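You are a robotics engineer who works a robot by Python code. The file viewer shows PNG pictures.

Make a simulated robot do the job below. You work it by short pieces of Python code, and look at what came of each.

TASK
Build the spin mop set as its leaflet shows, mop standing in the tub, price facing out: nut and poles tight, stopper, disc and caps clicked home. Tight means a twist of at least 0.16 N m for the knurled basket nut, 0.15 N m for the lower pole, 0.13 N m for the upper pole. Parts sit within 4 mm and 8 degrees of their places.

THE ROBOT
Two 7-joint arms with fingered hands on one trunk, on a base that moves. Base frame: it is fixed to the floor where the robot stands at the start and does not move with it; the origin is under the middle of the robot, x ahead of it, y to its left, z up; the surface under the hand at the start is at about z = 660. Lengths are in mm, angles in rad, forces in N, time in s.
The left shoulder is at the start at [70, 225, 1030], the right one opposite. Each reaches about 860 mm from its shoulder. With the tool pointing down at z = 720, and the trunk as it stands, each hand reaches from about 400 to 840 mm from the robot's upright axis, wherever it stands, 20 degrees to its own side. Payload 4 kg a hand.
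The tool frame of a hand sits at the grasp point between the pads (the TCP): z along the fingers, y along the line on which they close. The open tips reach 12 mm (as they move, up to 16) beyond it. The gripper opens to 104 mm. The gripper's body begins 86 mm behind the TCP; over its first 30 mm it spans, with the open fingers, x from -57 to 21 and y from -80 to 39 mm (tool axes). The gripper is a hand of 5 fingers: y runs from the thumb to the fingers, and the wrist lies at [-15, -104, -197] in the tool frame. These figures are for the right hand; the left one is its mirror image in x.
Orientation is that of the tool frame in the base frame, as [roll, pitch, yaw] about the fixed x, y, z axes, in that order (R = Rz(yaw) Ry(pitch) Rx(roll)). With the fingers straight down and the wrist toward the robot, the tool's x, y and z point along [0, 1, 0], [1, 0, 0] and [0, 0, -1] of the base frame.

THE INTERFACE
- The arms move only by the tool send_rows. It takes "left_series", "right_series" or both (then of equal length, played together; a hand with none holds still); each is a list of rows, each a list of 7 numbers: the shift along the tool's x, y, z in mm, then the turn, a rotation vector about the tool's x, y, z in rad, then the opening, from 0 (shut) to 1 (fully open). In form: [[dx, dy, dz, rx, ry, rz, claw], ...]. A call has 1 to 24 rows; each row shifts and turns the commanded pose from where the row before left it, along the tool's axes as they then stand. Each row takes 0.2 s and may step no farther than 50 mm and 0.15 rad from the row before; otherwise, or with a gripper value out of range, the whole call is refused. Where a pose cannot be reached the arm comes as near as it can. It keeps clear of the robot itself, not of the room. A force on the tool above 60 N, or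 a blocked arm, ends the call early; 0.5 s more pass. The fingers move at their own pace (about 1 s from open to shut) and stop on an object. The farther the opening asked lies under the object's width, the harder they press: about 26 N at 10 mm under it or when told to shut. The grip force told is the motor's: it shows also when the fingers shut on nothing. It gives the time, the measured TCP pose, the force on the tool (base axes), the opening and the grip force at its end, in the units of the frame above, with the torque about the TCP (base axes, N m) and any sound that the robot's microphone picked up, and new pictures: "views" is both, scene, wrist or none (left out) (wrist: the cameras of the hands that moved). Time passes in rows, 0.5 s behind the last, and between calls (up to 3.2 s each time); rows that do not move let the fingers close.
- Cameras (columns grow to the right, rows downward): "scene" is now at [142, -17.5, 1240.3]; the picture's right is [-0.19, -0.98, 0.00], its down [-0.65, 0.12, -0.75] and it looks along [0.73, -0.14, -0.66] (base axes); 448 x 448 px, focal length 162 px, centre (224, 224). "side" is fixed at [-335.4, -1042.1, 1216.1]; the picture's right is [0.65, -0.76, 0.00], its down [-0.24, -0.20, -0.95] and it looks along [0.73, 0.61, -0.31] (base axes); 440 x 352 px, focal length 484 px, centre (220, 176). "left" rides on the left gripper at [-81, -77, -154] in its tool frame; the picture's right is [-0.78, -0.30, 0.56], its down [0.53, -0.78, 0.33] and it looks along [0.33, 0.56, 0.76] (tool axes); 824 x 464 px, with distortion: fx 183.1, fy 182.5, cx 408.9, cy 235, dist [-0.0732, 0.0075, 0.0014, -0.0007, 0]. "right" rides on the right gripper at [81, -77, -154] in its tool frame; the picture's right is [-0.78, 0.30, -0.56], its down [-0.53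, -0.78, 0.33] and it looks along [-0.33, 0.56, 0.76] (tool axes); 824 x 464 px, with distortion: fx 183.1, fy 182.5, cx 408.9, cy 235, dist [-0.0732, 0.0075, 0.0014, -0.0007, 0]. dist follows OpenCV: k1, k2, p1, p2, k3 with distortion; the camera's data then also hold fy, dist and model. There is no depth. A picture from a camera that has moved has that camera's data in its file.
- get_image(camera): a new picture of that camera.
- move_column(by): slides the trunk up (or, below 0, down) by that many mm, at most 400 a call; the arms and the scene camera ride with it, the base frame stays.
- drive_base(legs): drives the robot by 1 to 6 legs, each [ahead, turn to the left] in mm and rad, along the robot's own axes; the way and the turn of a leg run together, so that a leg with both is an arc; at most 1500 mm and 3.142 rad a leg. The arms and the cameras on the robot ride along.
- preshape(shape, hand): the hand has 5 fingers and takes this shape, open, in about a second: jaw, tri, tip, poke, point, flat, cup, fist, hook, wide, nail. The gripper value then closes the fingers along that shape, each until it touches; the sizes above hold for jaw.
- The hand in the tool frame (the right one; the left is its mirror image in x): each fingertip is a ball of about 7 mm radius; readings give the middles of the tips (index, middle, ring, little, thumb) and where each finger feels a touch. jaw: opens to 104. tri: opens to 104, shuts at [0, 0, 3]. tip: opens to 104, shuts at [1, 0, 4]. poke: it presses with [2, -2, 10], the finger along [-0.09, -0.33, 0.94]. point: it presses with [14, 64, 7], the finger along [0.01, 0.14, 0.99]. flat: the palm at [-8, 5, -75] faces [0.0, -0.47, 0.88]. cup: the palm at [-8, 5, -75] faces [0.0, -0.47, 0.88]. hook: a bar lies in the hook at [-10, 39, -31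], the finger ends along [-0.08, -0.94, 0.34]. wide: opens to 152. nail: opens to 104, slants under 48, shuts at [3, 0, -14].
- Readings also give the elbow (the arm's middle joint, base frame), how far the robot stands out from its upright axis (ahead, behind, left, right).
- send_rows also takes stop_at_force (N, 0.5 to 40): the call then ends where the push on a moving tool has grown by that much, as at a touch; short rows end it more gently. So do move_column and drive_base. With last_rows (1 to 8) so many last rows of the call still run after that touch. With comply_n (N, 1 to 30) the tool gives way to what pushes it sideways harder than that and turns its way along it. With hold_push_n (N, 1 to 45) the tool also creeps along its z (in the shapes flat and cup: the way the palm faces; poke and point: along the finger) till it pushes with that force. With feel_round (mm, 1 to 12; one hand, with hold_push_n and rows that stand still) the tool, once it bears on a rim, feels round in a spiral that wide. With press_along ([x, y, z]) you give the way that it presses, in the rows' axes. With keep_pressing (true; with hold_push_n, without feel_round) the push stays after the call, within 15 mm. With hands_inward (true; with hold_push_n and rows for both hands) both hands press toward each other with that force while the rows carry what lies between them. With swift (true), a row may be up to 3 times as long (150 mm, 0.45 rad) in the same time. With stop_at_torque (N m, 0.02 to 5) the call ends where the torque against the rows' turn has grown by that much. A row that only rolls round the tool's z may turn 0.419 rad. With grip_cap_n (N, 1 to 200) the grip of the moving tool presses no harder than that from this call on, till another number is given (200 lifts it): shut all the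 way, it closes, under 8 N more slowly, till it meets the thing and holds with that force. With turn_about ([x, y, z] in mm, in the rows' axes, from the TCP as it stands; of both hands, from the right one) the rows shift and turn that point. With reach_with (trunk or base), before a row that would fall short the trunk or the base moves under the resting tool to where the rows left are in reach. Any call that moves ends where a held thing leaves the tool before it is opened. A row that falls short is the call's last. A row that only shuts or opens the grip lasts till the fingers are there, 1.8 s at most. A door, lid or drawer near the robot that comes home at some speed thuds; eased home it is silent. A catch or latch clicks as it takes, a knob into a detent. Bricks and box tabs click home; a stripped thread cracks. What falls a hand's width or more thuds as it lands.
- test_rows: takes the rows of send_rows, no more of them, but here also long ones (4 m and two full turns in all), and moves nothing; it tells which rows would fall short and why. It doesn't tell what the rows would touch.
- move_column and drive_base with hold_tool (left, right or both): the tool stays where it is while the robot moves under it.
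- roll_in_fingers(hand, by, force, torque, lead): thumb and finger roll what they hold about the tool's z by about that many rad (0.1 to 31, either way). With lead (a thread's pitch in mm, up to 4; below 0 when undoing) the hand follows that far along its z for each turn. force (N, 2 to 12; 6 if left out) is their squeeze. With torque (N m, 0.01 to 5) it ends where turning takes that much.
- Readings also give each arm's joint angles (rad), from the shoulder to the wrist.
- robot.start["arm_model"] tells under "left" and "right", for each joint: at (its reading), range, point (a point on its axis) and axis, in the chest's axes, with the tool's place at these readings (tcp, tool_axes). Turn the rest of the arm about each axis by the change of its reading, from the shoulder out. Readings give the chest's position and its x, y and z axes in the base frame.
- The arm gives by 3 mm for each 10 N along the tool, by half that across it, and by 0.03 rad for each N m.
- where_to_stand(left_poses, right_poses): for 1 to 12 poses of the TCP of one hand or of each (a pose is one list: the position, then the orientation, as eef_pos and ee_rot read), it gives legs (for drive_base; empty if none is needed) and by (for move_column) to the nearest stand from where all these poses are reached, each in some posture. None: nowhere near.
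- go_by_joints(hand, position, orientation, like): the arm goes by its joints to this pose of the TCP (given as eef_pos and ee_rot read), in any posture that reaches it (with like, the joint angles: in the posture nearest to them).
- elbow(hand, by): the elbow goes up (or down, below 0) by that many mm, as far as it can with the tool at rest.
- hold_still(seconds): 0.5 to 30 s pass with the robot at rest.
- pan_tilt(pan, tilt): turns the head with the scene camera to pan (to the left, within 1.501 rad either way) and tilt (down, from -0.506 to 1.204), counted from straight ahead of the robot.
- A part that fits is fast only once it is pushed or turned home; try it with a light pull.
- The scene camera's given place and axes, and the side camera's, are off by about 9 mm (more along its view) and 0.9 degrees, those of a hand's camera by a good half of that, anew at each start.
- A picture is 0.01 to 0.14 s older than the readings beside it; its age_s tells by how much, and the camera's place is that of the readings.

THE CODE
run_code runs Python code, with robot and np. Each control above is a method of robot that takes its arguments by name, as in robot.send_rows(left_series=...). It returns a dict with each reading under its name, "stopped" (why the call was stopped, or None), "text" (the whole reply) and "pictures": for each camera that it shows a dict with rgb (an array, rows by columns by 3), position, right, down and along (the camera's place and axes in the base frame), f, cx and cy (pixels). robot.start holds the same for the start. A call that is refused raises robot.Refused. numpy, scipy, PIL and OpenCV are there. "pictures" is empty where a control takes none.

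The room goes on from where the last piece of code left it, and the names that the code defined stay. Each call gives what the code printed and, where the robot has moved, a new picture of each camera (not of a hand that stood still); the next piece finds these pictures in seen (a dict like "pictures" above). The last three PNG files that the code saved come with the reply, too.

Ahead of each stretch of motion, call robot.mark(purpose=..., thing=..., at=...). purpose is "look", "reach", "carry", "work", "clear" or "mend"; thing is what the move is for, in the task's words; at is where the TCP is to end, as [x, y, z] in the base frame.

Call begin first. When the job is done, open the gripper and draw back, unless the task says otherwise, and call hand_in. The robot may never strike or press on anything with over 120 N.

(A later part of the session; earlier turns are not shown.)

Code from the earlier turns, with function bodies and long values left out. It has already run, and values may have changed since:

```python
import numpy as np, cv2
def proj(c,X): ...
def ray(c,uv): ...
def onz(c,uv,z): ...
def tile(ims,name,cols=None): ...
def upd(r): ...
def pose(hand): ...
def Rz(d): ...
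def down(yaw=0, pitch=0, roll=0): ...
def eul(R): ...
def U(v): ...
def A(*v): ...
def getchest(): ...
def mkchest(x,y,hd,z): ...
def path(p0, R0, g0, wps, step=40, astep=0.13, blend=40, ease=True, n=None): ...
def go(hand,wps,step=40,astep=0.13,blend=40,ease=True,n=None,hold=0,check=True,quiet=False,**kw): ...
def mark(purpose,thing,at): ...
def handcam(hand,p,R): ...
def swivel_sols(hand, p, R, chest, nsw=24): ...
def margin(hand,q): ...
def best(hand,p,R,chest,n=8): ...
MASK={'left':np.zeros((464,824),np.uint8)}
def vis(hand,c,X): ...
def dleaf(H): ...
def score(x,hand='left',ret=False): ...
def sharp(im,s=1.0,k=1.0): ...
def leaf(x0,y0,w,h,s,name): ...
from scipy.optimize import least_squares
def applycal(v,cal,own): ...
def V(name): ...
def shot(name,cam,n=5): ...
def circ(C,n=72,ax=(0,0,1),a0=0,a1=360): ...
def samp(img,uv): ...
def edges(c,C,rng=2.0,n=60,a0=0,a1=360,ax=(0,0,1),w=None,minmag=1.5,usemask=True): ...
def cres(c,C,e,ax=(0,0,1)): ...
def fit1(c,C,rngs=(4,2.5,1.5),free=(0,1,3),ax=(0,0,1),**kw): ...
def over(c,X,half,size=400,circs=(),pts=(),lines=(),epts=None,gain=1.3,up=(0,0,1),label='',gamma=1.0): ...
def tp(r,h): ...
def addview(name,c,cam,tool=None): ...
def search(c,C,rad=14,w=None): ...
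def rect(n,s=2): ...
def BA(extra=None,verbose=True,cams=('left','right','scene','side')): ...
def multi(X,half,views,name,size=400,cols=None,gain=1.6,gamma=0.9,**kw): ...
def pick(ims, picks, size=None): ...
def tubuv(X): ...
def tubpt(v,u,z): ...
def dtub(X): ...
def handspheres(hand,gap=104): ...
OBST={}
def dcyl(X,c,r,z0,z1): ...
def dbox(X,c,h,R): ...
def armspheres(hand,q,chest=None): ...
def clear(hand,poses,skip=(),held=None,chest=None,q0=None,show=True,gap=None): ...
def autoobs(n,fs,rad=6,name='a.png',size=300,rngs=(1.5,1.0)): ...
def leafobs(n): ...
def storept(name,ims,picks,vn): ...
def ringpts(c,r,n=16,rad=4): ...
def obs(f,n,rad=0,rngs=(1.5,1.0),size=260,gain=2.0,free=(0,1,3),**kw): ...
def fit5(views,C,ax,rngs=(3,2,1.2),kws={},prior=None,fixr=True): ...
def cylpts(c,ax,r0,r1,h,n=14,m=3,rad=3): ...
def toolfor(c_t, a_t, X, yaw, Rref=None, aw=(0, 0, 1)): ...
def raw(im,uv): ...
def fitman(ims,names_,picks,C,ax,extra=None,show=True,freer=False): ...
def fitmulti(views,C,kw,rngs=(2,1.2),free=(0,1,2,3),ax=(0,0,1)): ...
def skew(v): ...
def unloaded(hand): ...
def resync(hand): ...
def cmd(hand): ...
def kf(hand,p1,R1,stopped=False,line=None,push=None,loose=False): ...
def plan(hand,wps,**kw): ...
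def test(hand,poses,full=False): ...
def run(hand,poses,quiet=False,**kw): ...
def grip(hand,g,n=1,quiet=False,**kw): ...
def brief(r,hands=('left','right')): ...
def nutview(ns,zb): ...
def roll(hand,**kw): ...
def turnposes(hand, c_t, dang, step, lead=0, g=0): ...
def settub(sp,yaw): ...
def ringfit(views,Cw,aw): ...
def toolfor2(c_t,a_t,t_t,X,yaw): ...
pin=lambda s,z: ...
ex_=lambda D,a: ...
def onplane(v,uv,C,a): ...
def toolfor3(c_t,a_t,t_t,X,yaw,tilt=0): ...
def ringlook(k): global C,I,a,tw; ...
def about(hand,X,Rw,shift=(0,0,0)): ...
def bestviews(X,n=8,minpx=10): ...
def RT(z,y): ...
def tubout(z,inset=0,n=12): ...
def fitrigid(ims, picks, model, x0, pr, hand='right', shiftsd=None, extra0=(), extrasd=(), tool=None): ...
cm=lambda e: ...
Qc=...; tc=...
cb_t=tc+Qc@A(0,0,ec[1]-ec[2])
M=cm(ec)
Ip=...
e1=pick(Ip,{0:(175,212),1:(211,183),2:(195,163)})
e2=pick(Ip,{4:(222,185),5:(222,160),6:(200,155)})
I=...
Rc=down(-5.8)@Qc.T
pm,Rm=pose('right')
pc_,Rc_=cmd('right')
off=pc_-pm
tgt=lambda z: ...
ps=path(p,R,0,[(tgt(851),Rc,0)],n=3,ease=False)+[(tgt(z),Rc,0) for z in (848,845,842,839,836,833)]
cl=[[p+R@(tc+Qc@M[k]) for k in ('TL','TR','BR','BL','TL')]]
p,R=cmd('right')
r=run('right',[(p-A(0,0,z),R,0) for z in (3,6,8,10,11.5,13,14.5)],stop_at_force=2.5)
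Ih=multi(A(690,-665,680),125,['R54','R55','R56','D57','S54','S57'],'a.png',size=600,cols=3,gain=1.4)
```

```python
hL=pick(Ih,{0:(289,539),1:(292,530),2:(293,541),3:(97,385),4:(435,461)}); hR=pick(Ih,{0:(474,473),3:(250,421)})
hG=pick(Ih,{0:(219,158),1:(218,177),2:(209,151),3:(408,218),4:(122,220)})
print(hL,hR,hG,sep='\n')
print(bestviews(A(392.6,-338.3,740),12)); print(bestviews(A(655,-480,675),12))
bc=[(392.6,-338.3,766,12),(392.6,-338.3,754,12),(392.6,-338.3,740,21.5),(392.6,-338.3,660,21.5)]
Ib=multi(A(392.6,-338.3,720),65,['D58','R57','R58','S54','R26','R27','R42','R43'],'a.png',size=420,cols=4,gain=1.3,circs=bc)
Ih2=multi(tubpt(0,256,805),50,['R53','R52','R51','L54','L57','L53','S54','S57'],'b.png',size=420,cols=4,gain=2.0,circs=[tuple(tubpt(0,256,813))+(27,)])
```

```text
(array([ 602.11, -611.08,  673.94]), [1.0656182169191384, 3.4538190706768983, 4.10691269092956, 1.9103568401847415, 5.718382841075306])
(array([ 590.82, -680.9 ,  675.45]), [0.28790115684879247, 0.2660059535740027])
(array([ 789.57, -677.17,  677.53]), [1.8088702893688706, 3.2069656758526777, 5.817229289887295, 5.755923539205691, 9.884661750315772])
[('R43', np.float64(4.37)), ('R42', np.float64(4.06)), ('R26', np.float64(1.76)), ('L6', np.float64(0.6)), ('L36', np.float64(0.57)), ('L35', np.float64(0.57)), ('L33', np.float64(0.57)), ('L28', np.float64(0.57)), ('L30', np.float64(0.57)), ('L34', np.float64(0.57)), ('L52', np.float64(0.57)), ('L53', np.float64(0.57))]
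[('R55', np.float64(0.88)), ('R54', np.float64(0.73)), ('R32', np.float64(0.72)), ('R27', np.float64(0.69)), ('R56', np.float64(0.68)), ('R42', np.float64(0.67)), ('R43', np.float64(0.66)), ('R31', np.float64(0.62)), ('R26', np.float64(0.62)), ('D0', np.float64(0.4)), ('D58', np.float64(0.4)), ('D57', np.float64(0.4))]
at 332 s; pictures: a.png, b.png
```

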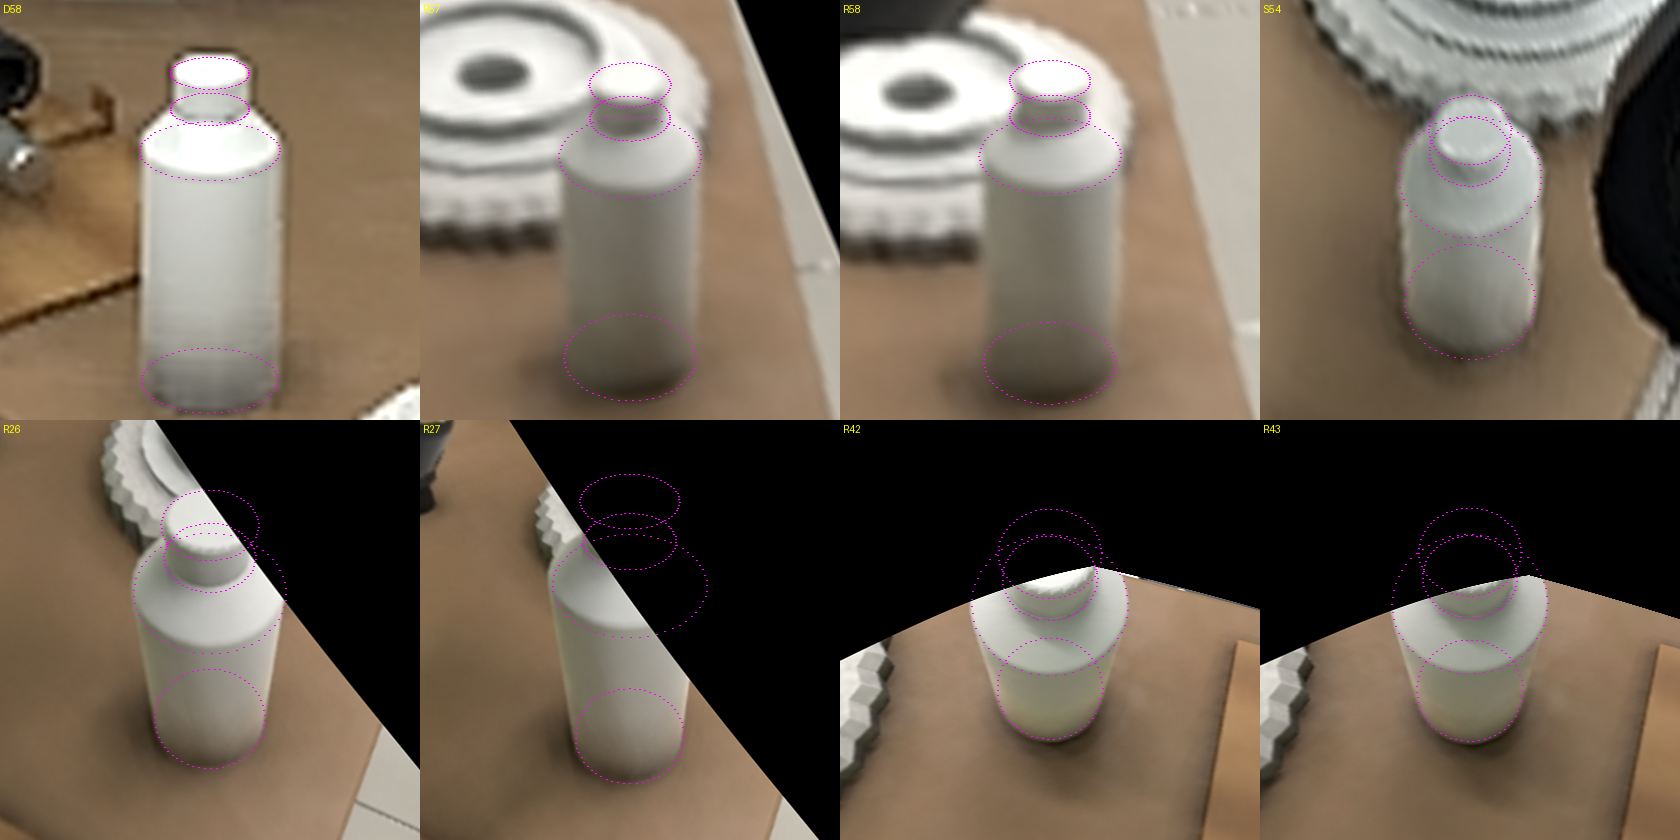

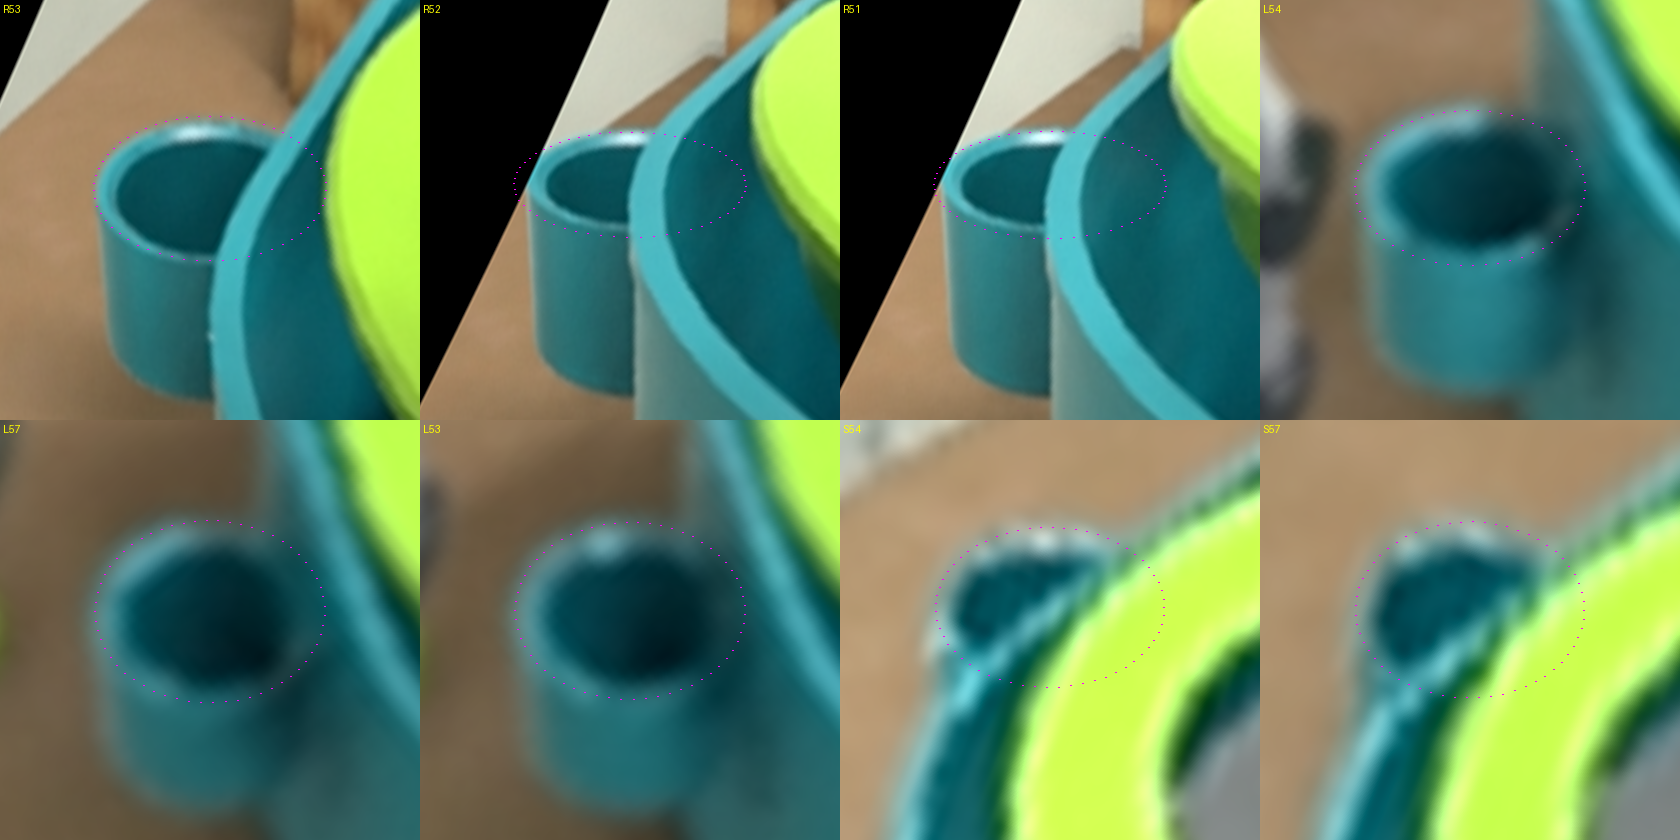

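```python
HOLD=tubpt(0,256,0)
ch0=getchest()
for pitch in (0,15):
    print('pitch',pitch)
    print(' pick',{y:round(float(best('right',A(392.6,-338.3,763),down(y,pitch),ch0,6)[1]),2) for y in (-90,-60,-30,0,30,60,90)})
    print(' pick hi',{y:round(float(best('right',A(420,-338.3,900),down(y,pitch),ch0,6)[1]),2) for y in (-90,-60,-30,0,30,60,90)})
    for z in (1271,1200,1140):
        ch=mkchest(160.8,0.7,15,z)
        print(' place',z,{y:round(float(best('right',HOLD+A(0,0,866),down(y,pitch),ch,6)[1]),2) for y in (20,45,70,90,110)},{y:round(float(best('right',HOLD+A(0,0,960),down(y,pitch),ch,6)[1]),2) for y in (20,45,70,90,110)})
```

```text
pitch 0
 pick {-90: 0.25, -60: 0.15, -30: 0.26, 0: 0.34, 30: 0.41, 60: 0.29, 90: 0.16}
 pick hi {-90: -1.0, -60: -1.0, -30: -1.0, 0: -1.0, 30: 0.13, 60: 0.25, 90: 0.34}
 place 1271 {20: -1.0, 45: -1.0, 70: -1.0, 90: -1.0, 110: -1.0} {20: -1.0, 45: 0.05, 70: -1.0, 90: -1.0, 110: -1.0}
 place 1200 {20: -1.0, 45: 0.03, 70: -1.0, 90: -1.0, 110: -1.0} {20: -1.0, 45: 0.1, 70: 0.07, 90: -1.0, 110: -1.0}
 place 1140 {20: -1.0, 45: 0.09, 70: 0.02, 90: -1.0, 110: -1.0} {20: -1.0, 45: 0.11, 70: 0.08, 90: -1.0, 110: -1.0}
pitch 15
 pick {-90: 0.08, -60: 0.26, -30: 0.19, 0: 0.4, 30: 0.4, 60: 0.25, 90: 0.1}
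 pick hi {-90: -1.0, -60: -1.0, -30: -1.0, 0: 0.03, 30: 0.14, 60: 0.39, 90: 0.26}
 place 1271 {20: -1.0, 45: 0.15, 70: 0.02, 90: -1.0, 110: -1.0} {20: 0.06, 45: 0.26, 70: 0.26, 90: -1.0, 110: -1.0}
 place 1200 {20: 0.04, 45: 0.24, 70: 0.24, 90: -1.0, 110: -1.0} {20: 0.1, 45: 0.29, 70: 0.31, 90: 0.15, 110: -1.0}
 place 1140 {20: 0.08, 45: 0.28, 70: 0.29, 90: 0.05, 110: -1.0} {20: 0.1, 45: 0.3, 70: 0.33, 90: 0.22, 110: -1.0}
at 332 s; pictures: none, as the robot has not moved
```

```python
OBST['card']=lambda X: dbox(X,tubpt(-131.8,-59.4,865),A(2,46,43),Rz(-5.9))
BT=A(392.6,-338.3,0)
p,R=cmd('right')
for yw in (20,35,50):
    Rb=down(yw); pb=BT-Rb@A(0,1,0)
    ps=[(p,R,0.12),(p,R,0.25),(p+A(0,0,10),R,0.3)]+path(p+A(0,0,10),R,0.3,[(p+A(0,0,50),R,0.35),(A(650,-120,935),down(5),0.4),(A(560,-350,870),down(yw*0.7),0.45),(pb+A(12,-2,815),Rb,0.45),(pb+A(0,0,792),Rb,0.45)],step=44,blend=80)
    print(yw,test('right',ps+[(pb+A(0,0,763),Rb,0.45)])); clear('right',ps)
```

```text
20 every row is in reach
n 19 ikerr 0.2 margin 0.03 qend [ 0.87  1.63 -2.53  2.15 -1.13 -0.83  2.36] | hand-card -1@0#24, hand-bottle 16@18#0, hand-tub 37@0#16
35 every row is in reach
n 19 ikerr 0.2 margin 0.03 qend [ 0.95  1.7  -2.53  2.1  -1.38 -0.59  2.36] | hand-card -1@0#24, hand-bottle 16@18#0, hand-tub 37@0#16
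50 every row is in reach
n 19 ikerr 0.2 margin 0.03 qend [ 1.06  1.76 -2.54  2.05  1.36  0.37 -0.6 ] | hand-card -1@0#24, hand-bottle 16@18#0, hand-tub 37@0#16
at 332 s; pictures: scene, side
```

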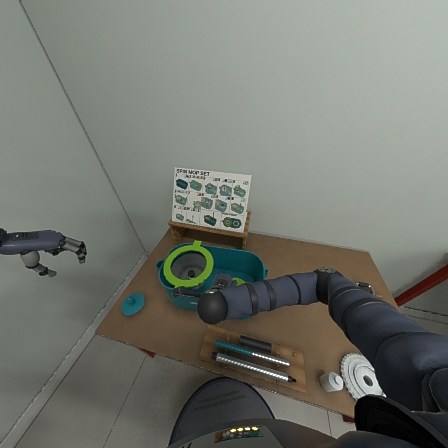

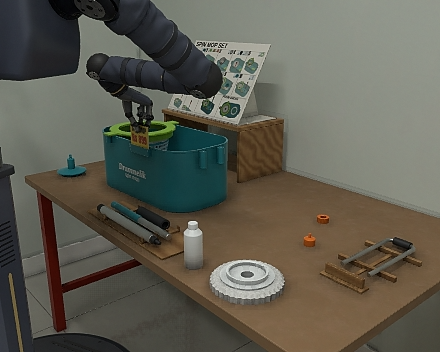

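```python
p,R=cmd('right'); Rb=down(20); pb=BT-Rb@A(0,1,0)
ps0=[(p,R,0.12),(p,R,0.25),(p+A(0,0,10),R,0.3)]
ps1=path(p+A(0,0,10),R,0.3,[(p+A(0,0,50),R,0.35),(A(650,-120,935),down(5),0.4),(A(560,-350,870),down(14),0.45),(pb+A(12,-2,815),Rb,0.45),(pb+A(0,0,792),Rb,0.45)],step=44,blend=80)
ps2=path(pb+A(0,0,763),Rb,0.2,[(pb+A(4,0,800),Rb,0),(A(580,-360,900),down(20),0),(A(700,-150,1010),down(30),0),(HOLD+A(0,0,1085),down(50),0)],step=110,blend=100)
print(test('right',ps1[1::2]+[(pb+A(0,0,763),Rb,0.45)]+ps2+[(HOLD+A(0,0,996),down(50),0)]))
mark('clear','price card',p+A(0,0,50))
r=run('right',ps0+ps1[:2],quiet=True)
mark('reach','bottle',pb+A(0,0,763))
r=run('right',ps1[2:])
shot('R59','right'); shot('D59','side'); shot('S59','scene'); shot('L59','left')
I=multi(A(392.6,-338.3,760),45,['R59','D59'],None,size=500,gain=1.3,circs=bc)+multi(tubpt(-130,-60,865),70,['S59','D59','L59'],None,size=500,gain=1.5)
tile(I,'a.png',3)
```

```text
every row is in reach
  | right joints allow a turn about the tool's z of: [1.396, -0.873]
right p [392.2, -340.7, 792.7] z [0.005, -0.001, -1.0] yaw 19.9 F [-0.9, 0.4, 0.7] T [0.02, -0.03, 0.0] gap 45.9 gf 0.1
    q [0.623, 1.611, -2.306, 2.147, -1.14, -0.86, 2.374] t 338.0 chest z 1271.6
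    cmd [ 391.84 -338.92  792.09]
at 338 s; pictures: scene, right, side, a.png
```

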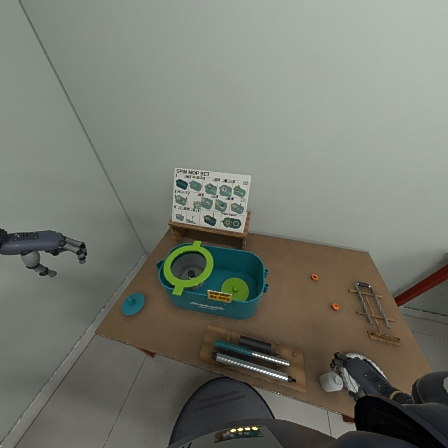

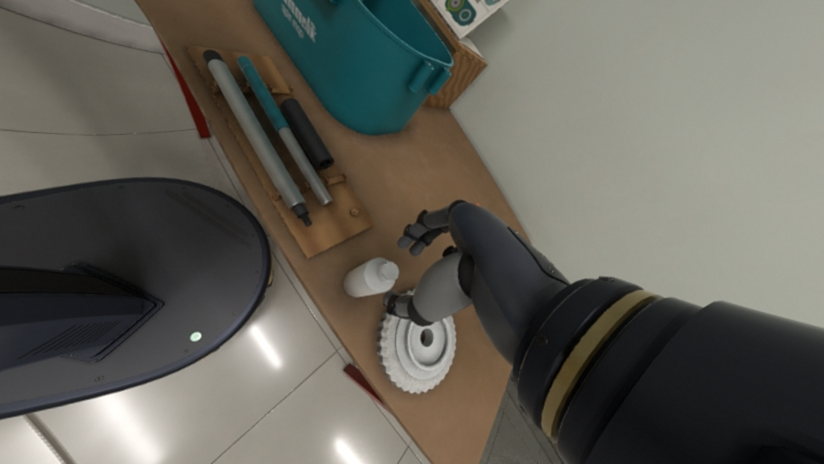

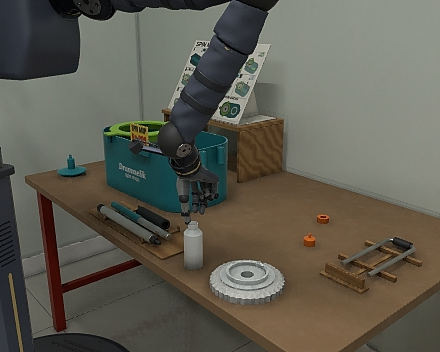

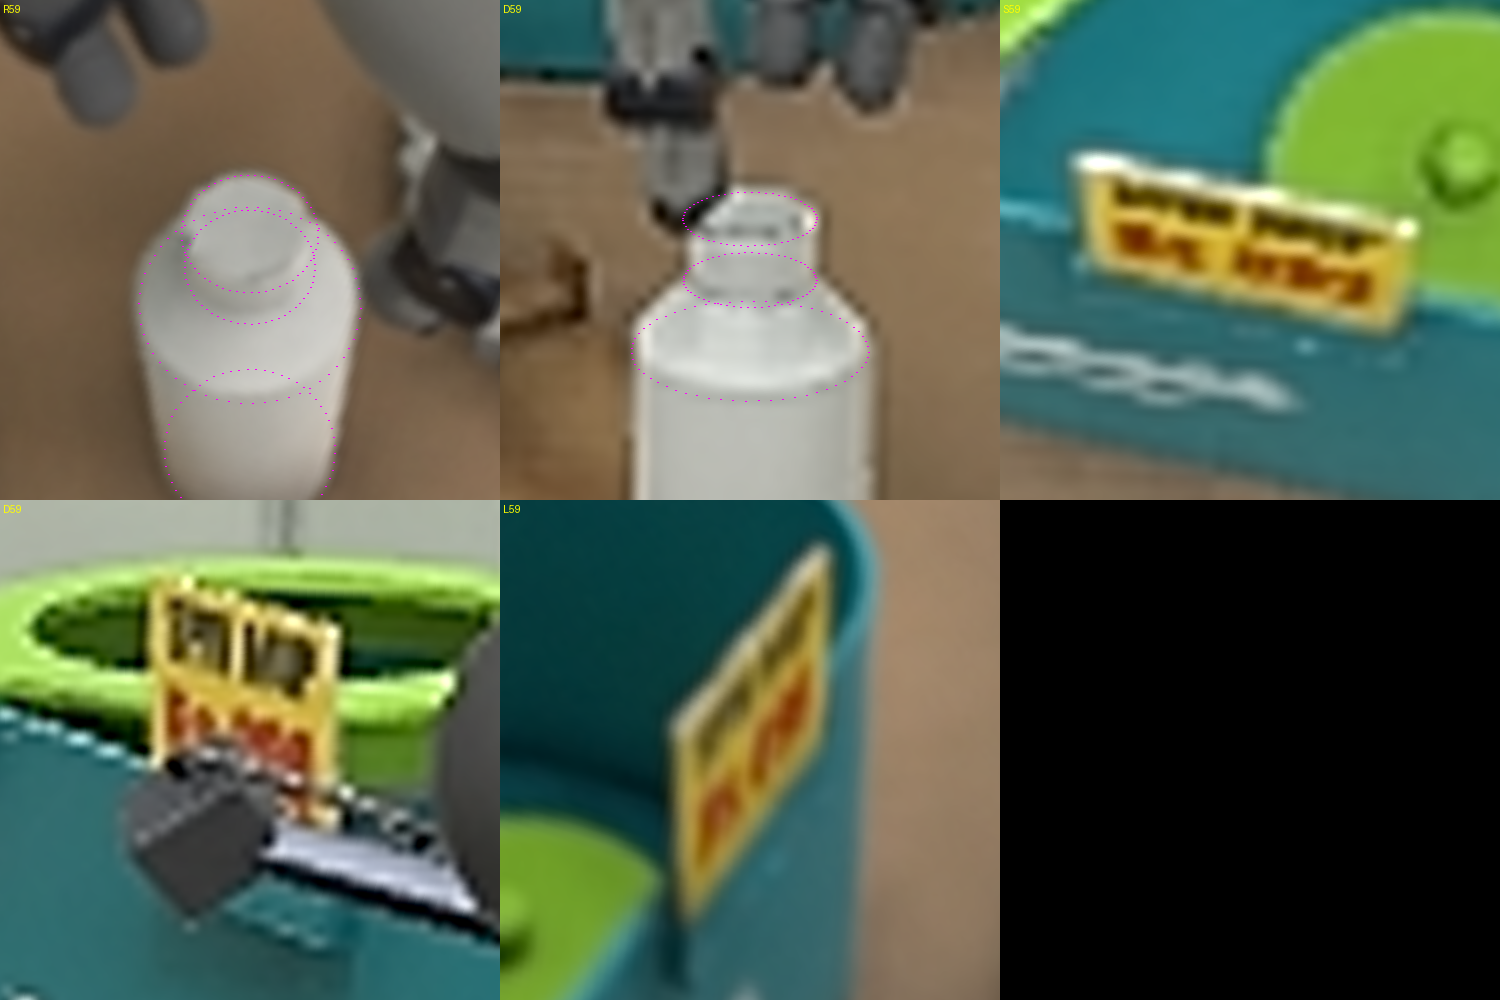

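```python
X=pb+A(0,0.3,763.5)
r=go('right',[(X,Rb,0.36)],step=15)
r=grip('right',0.0,grip_cap_n=16); print(r['right_fingertips'])
p,R=cmd('right'); p0b,R0b=pose('right')
mark('carry','bottle',HOLD+A(0,0,866))
r=run('right',[(p+A(0,0,z),R,0) for z in (6,18,34)]+[(p+A(0,0,34),R,0)]*2)
shot('R60','right'); shot('D60','side'); shot('S60','scene')
p,R=pose('right')
def botc(t,a,p,R):
    T=p+R@t; ax=R@a
    return [tuple(T-ax*h)+(r_,ax) for h,r_ in ((0,11.5),(12,11.5),(26,21.3),(106,21.3))]
bt_t=R0b.T@(A(392.6,-338.3,766)-p0b); ba_t=R0b.T@A(0,0,1); print(bt_t,ba_t)
I=multi(p-A(0,0,50),65,['R60','D60','S60'],'a.png',size=600,gain=1.3,circs=botc(bt_t,ba_t,p,R))
```

```text
| right joints allow a turn about the tool's z of: [2.618, -0.873]
right p [392.3, -339.3, 764.0] z [0.005, -0.001, -1.0] yaw 19.9 F [0.2, 0.1, 0.6] T [-0.01, -0.03, -0.02] gap 36.0 gf 0.1
    q [0.469, 1.513, -2.182, 2.066, -1.122, -0.906, 2.407] t 339.1 chest z 1268.9
    cmd [ 391.95 -338.67  763.68]
  | right joints allow a turn about the tool's z of: [2.618, -0.873]
right p [392.7, -339.1, 764.3] z [0.003, -0.002, -1.0] yaw 19.9 F [0.4, 0.6, 1.4] T [-0.04, -0.08, 0.02] gap 15.9 gf 16.0
    q [0.471, 1.515, -2.182, 2.068, -1.122, -0.904, 2.405] t 340.4 chest z 1268.9 mean force [0.26, 0.15, 0.49] touch [[5.5, 10.2, 4.2], [-5.1, 14.6, 11.0], None, None, [-0.6, -9.7, 3.0]]
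    cmd [ 392.15 -338.79  763.86]
[[8.0, 14.5, 3.8], [-9.4, 17.1, 3.9], [-24.7, -7.5, -57.9], [-35.7, -7.7, -64.2], [0.6, -15.3, 3.0]]
  | right joints allow a turn about the tool's z of: [1.571, -0.873]
right p [392.9, -338.5, 796.4] z [0.002, -0.0, -1.0] yaw 20.0 F [0.6, 0.2, -1.1] T [0.0, -0.03, 0.02] gap 14.8 gf 15.9
    q [0.476, 1.63, -2.159, 2.173, -1.133, -0.855, 2.36] t 341.6 chest z 1268.9 mean force [-0.09, 0.66, -0.18] touch [[7.3, 10.8, 3.9], [-6.0, 10.4, 5.1], None, None, [-1.0, -7.5, 2.5]]
    cmd [ 392.31 -338.73  797.5 ]
[ 0.78  0.18 -1.7 ] [-0.  0. -1.]
at 342 s; pictures: scene, right, side, a.png
```

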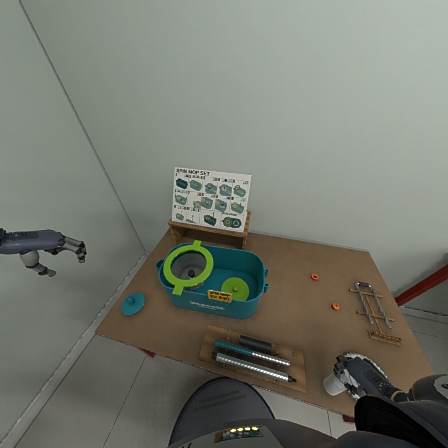

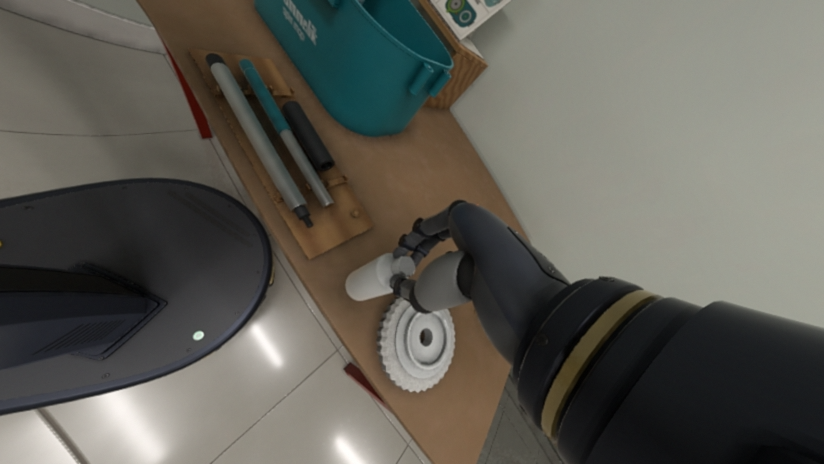

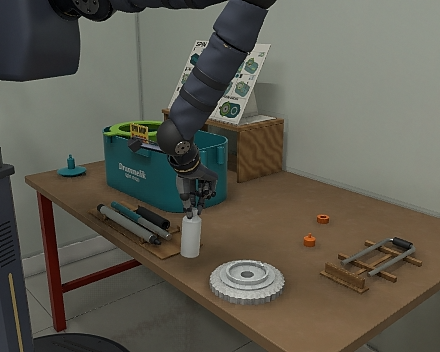

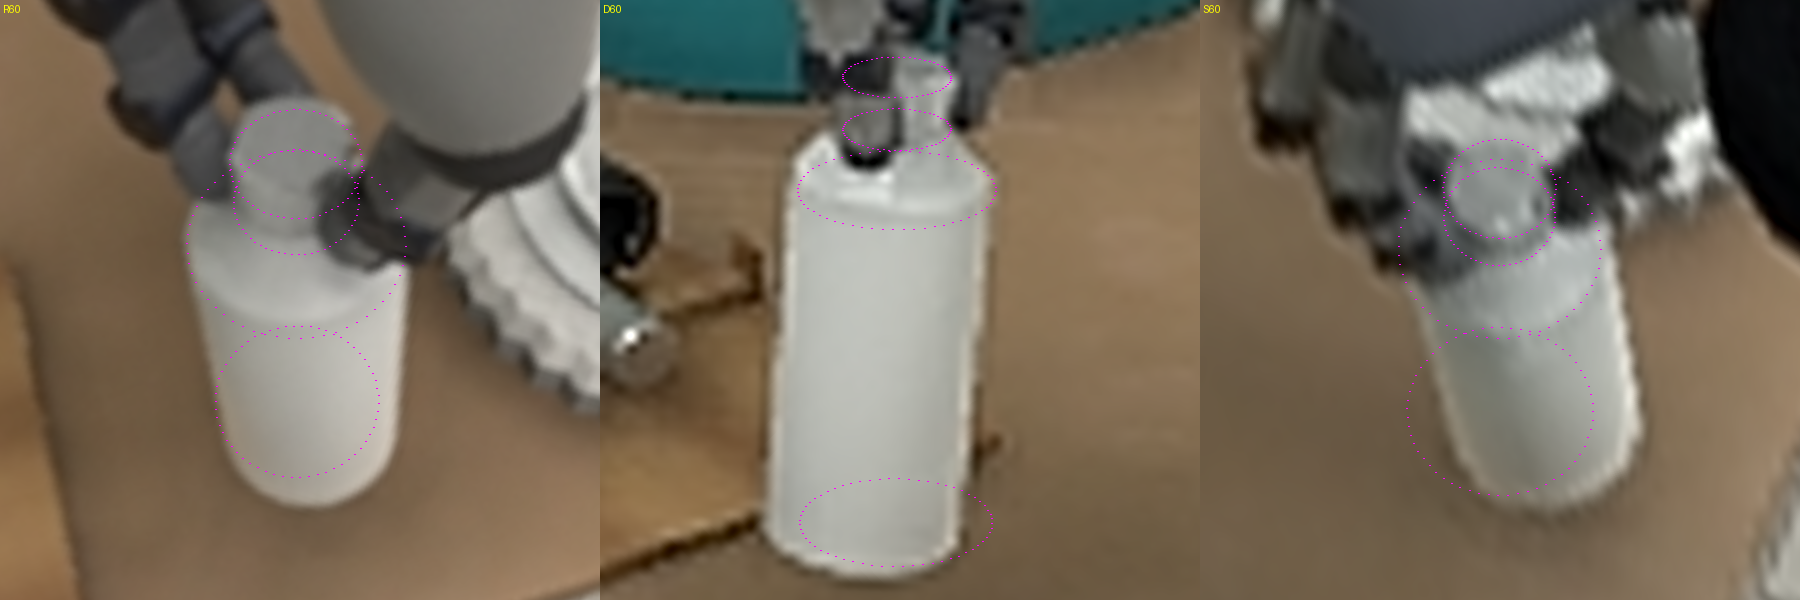

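```python
src=r'''
def silpts(c,P,ax,r,h0,h1,n=14):
    o=np.array(c['position']); out=[]
    for h in np.linspace(h0,h1,n):
        X=P+ax*h; d=X-o; dp=d-ax*(d@ax); D=np.linalg.norm(dp); e=dp/D; s=np.cross(ax,e); k=r/D
        out.append([X-e*r*k+sg*s*r*np.sqrt(1-k*k) for sg in (-1,1)])
    return np.array(out)
def siledges(c,P,ax,r,h0,h1,rng,n=14,sides=(0,1),minmag=3,w=None):
    S=silpts(c,P,ax,r,h0,h1,n); img=np.asarray(c['rgb'],np.float32); H,W=img.shape[:2]; out=[]
    for k in sides:
        uv=proj(c,S[:,k]); t=proj(c,S[:,k]+ax*0.5)-uv; t/=np.linalg.norm(t,axis=1,keepdims=True)+1e-9; nn=np.stack([t[:,1],-t[:,0]],1)
        nn*=np.sign(((uv-proj(c,S[:,1-k]))*nn).sum(1))[:,None]
        s=np.arange(-rng-0.3,rng+0.31,0.1); pts=uv[:,None]+nn[:,None]*s[None,:,None]; g=np.gradient(samp(img,pts),0.1,axis=1)
        m=np.linalg.norm(g,axis=2) if w is None else g@np.array(w,float); i=m.argmax(1); ok=(i>1)&(i<len(s)-2)&(m.max(1)>minmag); e=pts[np.arange(len(i)),i]
        ok&=(e[:,0]>2)&(e[:,0]<W-3)&(e[:,1]>2)&(e[:,1]<H-3)
        if c.get('cam') in MASK:
            ii=np.clip(e,0,[W-1,H-1]).astype(int); ok&=MASK[c['cam']][ii[:,1],ii[:,0]]==0
        out.append(e[ok])
    return np.concatenate(out)
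def raydist(c,e,P,ax):
    d=ray(c,e); n=np.cross(d,ax); n/=np.linalg.norm(n,axis=1,keepdims=True); return np.abs(n@(P-np.array(c['position'])))
def fitcyl(views,P,ax,segs,rngs=(6,3,1.5),psd=3,asd=10,shiftsd=None,rsd=0.4,w=None,show=True):
    # P: reference point on axis (kept along the axis), segs: [(r,h0,h1)] or {view:[...]}
    P=np.array(P,float); ax=U(ax); e1=U(np.cross(ax,[0.3,1,0.1])); e2=np.cross(ax,e1); cs={n:V(n) for n in views}; nv=len(views)
    x=np.zeros(4+4*nv); sh={'right':0.7,'left':0.7,'scene':2.5,'side':2.5}; sg=lambda n: segs[n] if isinstance(segs,dict) else segs
    un=lambda x:(P+e1*x[0]+e2*x[1],U(ax+np.radians(x[2])*e1+np.radians(x[3])*e2))
    for rg in rngs:
        Q,a=un(x); E={}
        for j,n in enumerate(views):
            sc=np.linalg.norm(proj(cs[n],Q)[0]-proj(cs[n],Q+U(np.cross(a,Q-cs[n]['position'])))[0])
            for k,s_ in enumerate(sg(n)): E[n,k]=siledges(cs[n],Q+x[4+4*j:7+4*j],a,s_[0]+x[7+4*j],s_[1],s_[2],max(rg*sc,1.0),sides=s_[3] if len(s_)>3 else (0,1),w=w)
        def f(x,parts=False):
            Q,a=un(x); r=[x[:2]/psd,x[2:4]/asd]; d={}
            for j,n in enumerate(views):
                r.append(x[4+4*j:7+4*j]/(shiftsd or {}).get(n,sh[cs[n]['cam']])); r.append([x[7+4*j]/rsd])
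                sc=np.linalg.norm(proj(cs[n],Q)[0]-proj(cs[n],Q+U(np.cross(a,Q-cs[n]['position'])))[0])
                for k,s_ in enumerate(sg(n)):
                    if len(E[n,k]):
                        q=(raydist(cs[n],E[n,k],Q+x[4+4*j:7+4*j],a)-s_[0]-x[7+4*j])*sc/0.45; d[n,k]=(len(q),round(float(np.median(np.abs(q))*0.45),2)); r.append(q/(1+(q/1.5)**2)**0.4)
            return d if parts else np.concatenate(r)
        o=least_squares(f,x); x=o.x
    Q,a=un(x); sd=np.sqrt(np.diag(np.linalg.inv(o.jac.T@o.jac)))
    if show: print('cyl',Q,np.round(a,3).tolist(),'sd',sd[:4],'shifts',x[4:].reshape(-1,4).round(1).tolist(),f(x,True))
    return Q,a
def cyllines(c,P,ax,segs): 
    return [silpts(c,P,ax,s_[0],s_[1],s_[2],2)[:,k] for s_ in segs for k in (0,1)]
'''
open('lib7.py','w').write(src); exec(src)
p,R=pose('right')
T,ax=fitcyl(['R60','D60','S60'],p+R@A(0,1,4),U(A(-0.1,0.0,-1)),[(21.3,26,96)],psd=1.0)
print(R.T@(T-p),R.T@ax)
I=[over(V(n),p-A(0,0,50),65,600,gain=1.3,lines=cyllines(V(n),T,ax,[(21.3,20,99)]),circs=[tuple(T+ax*99)+(21.3,ax),tuple(T-ax*7)+(11.3,ax)]) for n in ['R60','D60','S60']]; tile(I,'a.png')
```

```text
cyl [ 393.58 -337.79  792.43] [-0.11, 0.011, -0.994] sd [0.86 0.59 0.42 0.23] shifts [[-0.1, 0.1, 0.0, 0.2], [-0.2, 0.0, 0.0, 0.1], [-0.8, 0.4, 0.1, 0.3]] {('R60', 0): (28, 0.06), ('D60', 0): (28, 0.19), ('S60', 0): (28, 0.08)}
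[0.44 0.88 3.97] [ 0.05 -0.1   0.99]
at 342 s; pictures: a.png
```

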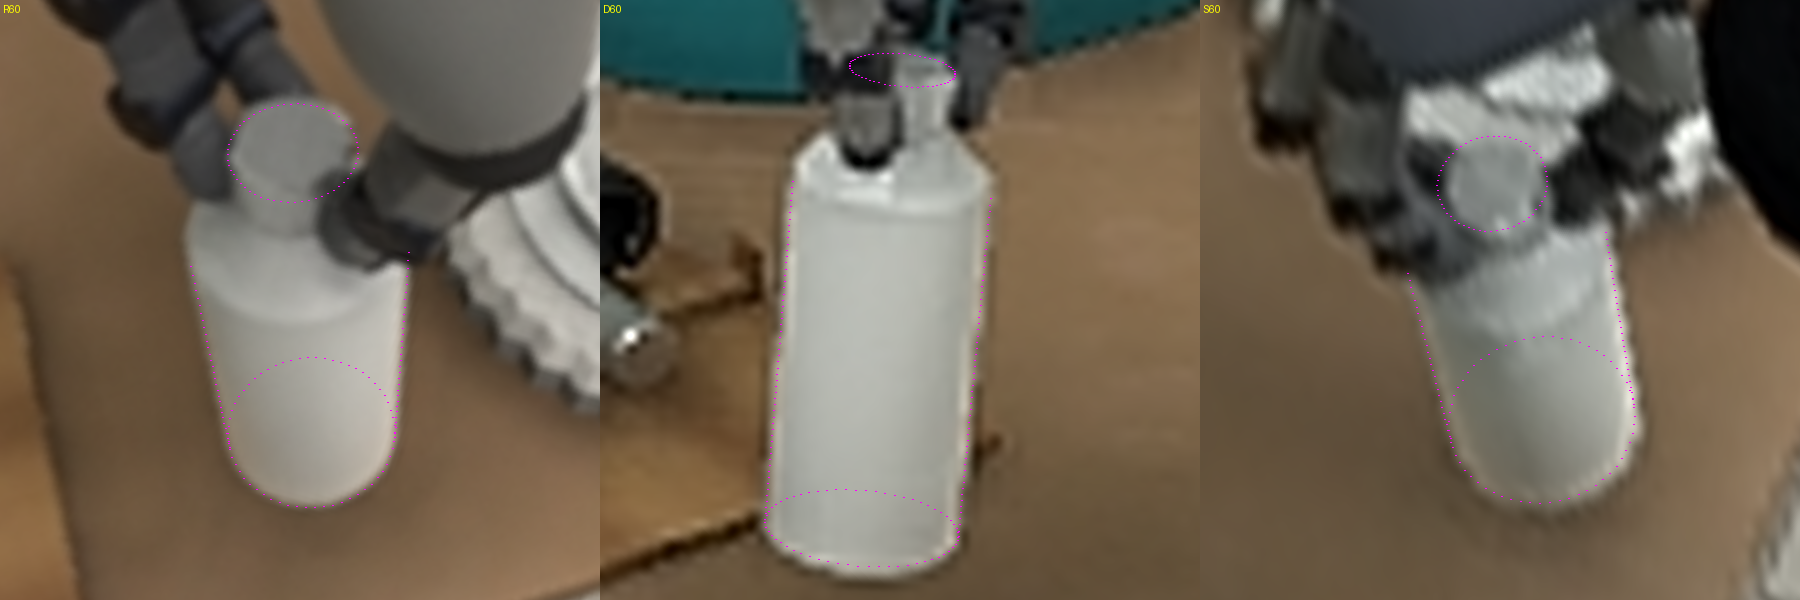

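```python
ba_t=R.T@ax; bb_t=R.T@(T+ax*99.5-p); bn_t=R.T@(T-p)
OBST.pop('bottle')
held=cylpts(bb_t,ba_t,21,21,80)
pH,RH=toolfor(bb_t,-ba_t,HOLD+A(0,0,858+130),50)
R1=toolfor(bb_t,-ba_t,A(0,0,0),22)[1]; R2=toolfor(bb_t,-ba_t,A(0,0,0),32)[1]
ps=plan('right',[(A(585,-360,905),R1,0),(A(700,-150,1015),R2,0),(pH,RH,0)],step=45,blend=110)
t=test('right',ps+[(pH-A(0,0,96),RH,0)]); print(t); clear('right',ps,held=held)
if t.startswith('every'):
    r=run('right',ps)
    shot('R61','right'); shot('L61','left')
    p,R=pose('right'); print(p+R@bb_t)
    I=[over(V('R61'),p-A(0,0,50),65,600,gain=1.3,lines=cyllines(V('R61'),p+R@bn_t,R@ba_t,[(21.3,20,99)]),circs=[tuple(p+R@bb_t)+(21.3,R@ba_t)])]; tile(I,'a.png')
```

```text
every row is in reach
n 23 ikerr 229.8 margin 0.03 qend [-1.12  2.54  1.09  1.93  0.7  -0.37  1.45] | held-mop 38@0#8, held-table 40@0#4, held-hsock 47@9#0, held-tub 53@10#1
  | right joints allow a turn about the tool's z of: [0.524, -0.698]
right p [748.1, 358.7, 1090.5] z [0.111, 0.049, -0.993] yaw 50.0 F [0.8, 0.0, -0.2] T [0.02, 0.0, -0.02] gap 13.8 gf 15.9
    q [1.398, -0.232, -1.194, 0.855, 0.81, -1.091, 0.443] t 346.9 chest z 1270.4 touch [[7.0, 9.7, 3.6], [-5.9, 11.0, 5.0], None, None, [0.1, -9.0, 3.6]]
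    cmd [ 746.71  358.42 1091.46]
[749.62 360.19 987.13]
at 347 s; pictures: scene, right, side, a.png
```

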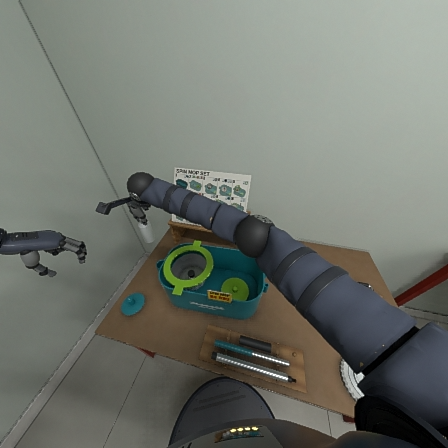

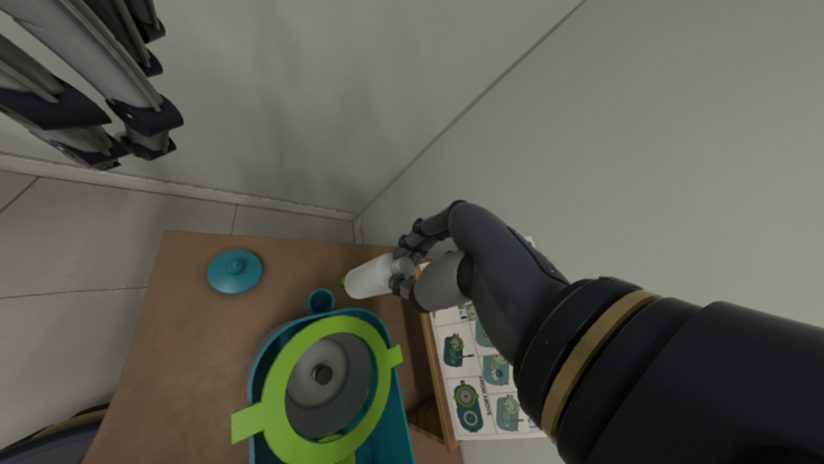

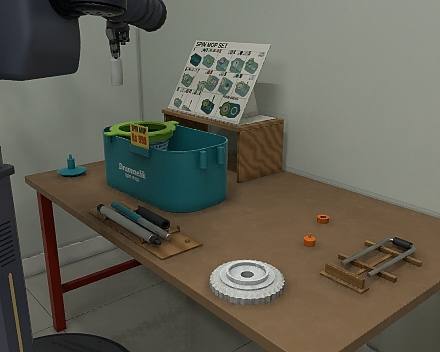

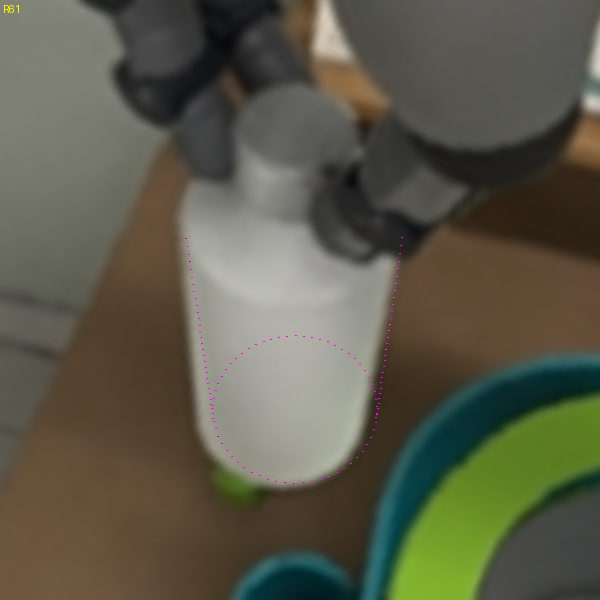

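```python
r=upd(robot.move_column(by=-128)); brief(r,('right',)); resync('right'); resync('left')
shot('R62','right'); shot('L62','left'); shot('S62','scene'); shot('D62','side')
p,R=pose('right')
T,ax=fitcyl(['R62','L62','S62'],p+R@bn_t,R@ba_t,{'R62':[(21.3,26,96)],'L62':[(21.3,26,96)],'S62':[(21.3,26,80)]},psd=1.0)
print(R.T@(T-p),R.T@ax,T+ax*99)
I=[over(V(n),p-A(0,0,90),85,600,gain=1.5,lines=cyllines(V(n),T,ax,[(21.3,20,99)]),circs=[tuple(T+ax*98)+(21.3,ax),tuple(T-ax*8)+(11.3,ax),tuple(HOLD+A(0,0,813))+(25.5,)]) for n in ['R62','L62','S62']]; tile(I,'a.png')
```

```text
right p [748.6, 360.3, 963.5] z [0.1, 0.05, -0.994] yaw 49.9 F [-0.4, 0.8, -0.6] T [-0.01, 0.0, 0.0] gap 13.8 gf 16.3
    q [1.405, -0.236, -1.194, 0.843, 0.826, -1.091, 0.438] t 349.2 chest z 1142.5 touch [[7.0, 10.3, 4.3], [-6.5, 11.5, 5.3], None, None, [-1.5, -9.7, 3.7]]
cyl [748.95 360.06 959.62] [-0.02, 0.033, -0.999] sd [0.86 0.51 0.75 0.3 ] shifts [[-0.0, -0.6, -0.0, 0.1], [-0.2, -0.1, 0.0, 0.7], [0.7, -0.2, -0.0, -0.4]] {('R62', 0): (28, 0.06), ('L62', 0): (28, 0.1), ('S62', 0): (20, 0.21)}
[-0.25 -0.35  3.88] [ 0.08 -0.09  0.99] [746.98 363.29 860.69]
at 349 s; pictures: scene, right, left, side, a.png
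```

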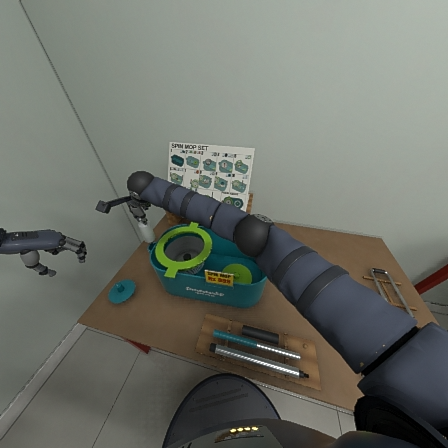

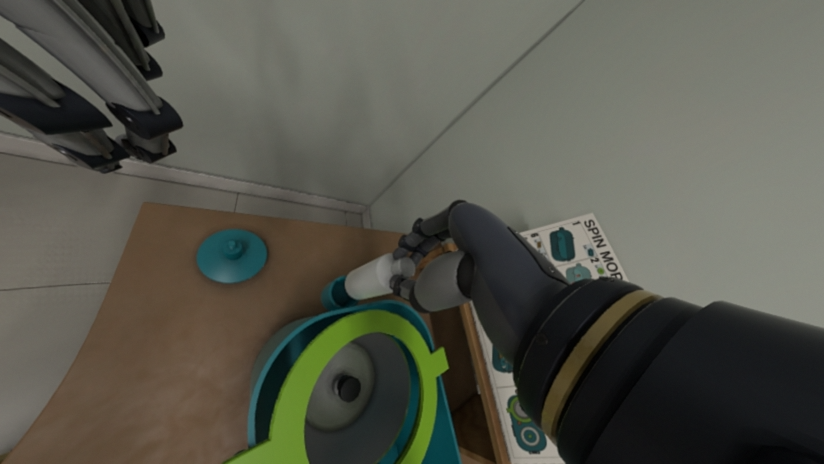

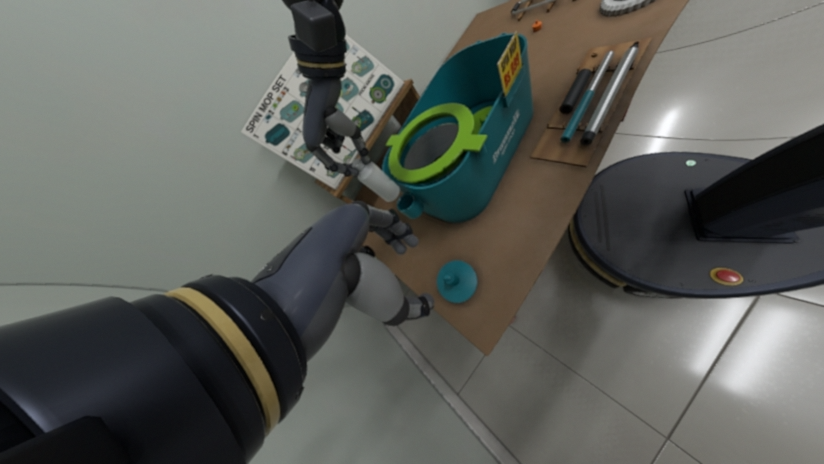

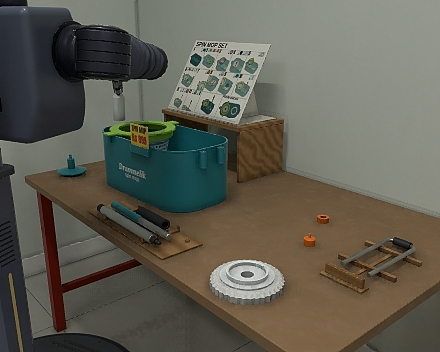

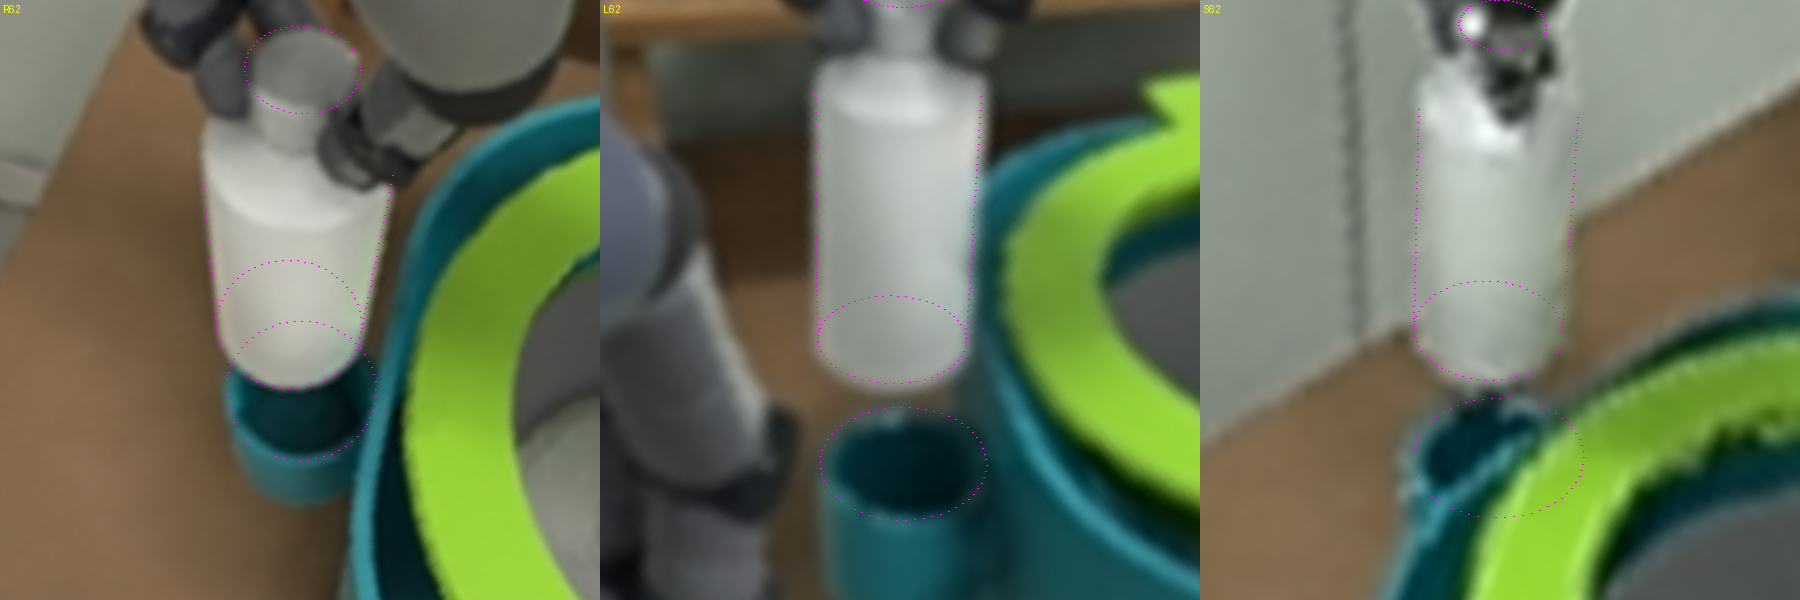

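```python
Ch,E=fitmulti(['R61','R62','L62','R53','R52','L54'],np.r_[HOLD[:2],812,22],dict(w=(0.3,1,1),n=60),rngs=(2.5,1.5,1.0))
I=[over(V(n),Ch[:3],40,400,gain=2.4,circs=[tuple(Ch)],epts=E[n]) for n in E]; tile(I,'a.png',3)
```

```text
[745.66 359.43 811.34  21.74] {'R61': (52, 0.19), 'R62': (36, 0.1), 'L62': (47, 0.4), 'R53': (38, 0.11), 'R52': (12, 0.64), 'L54': (47, 0.71)}
at 349 s; pictures: a.png
```

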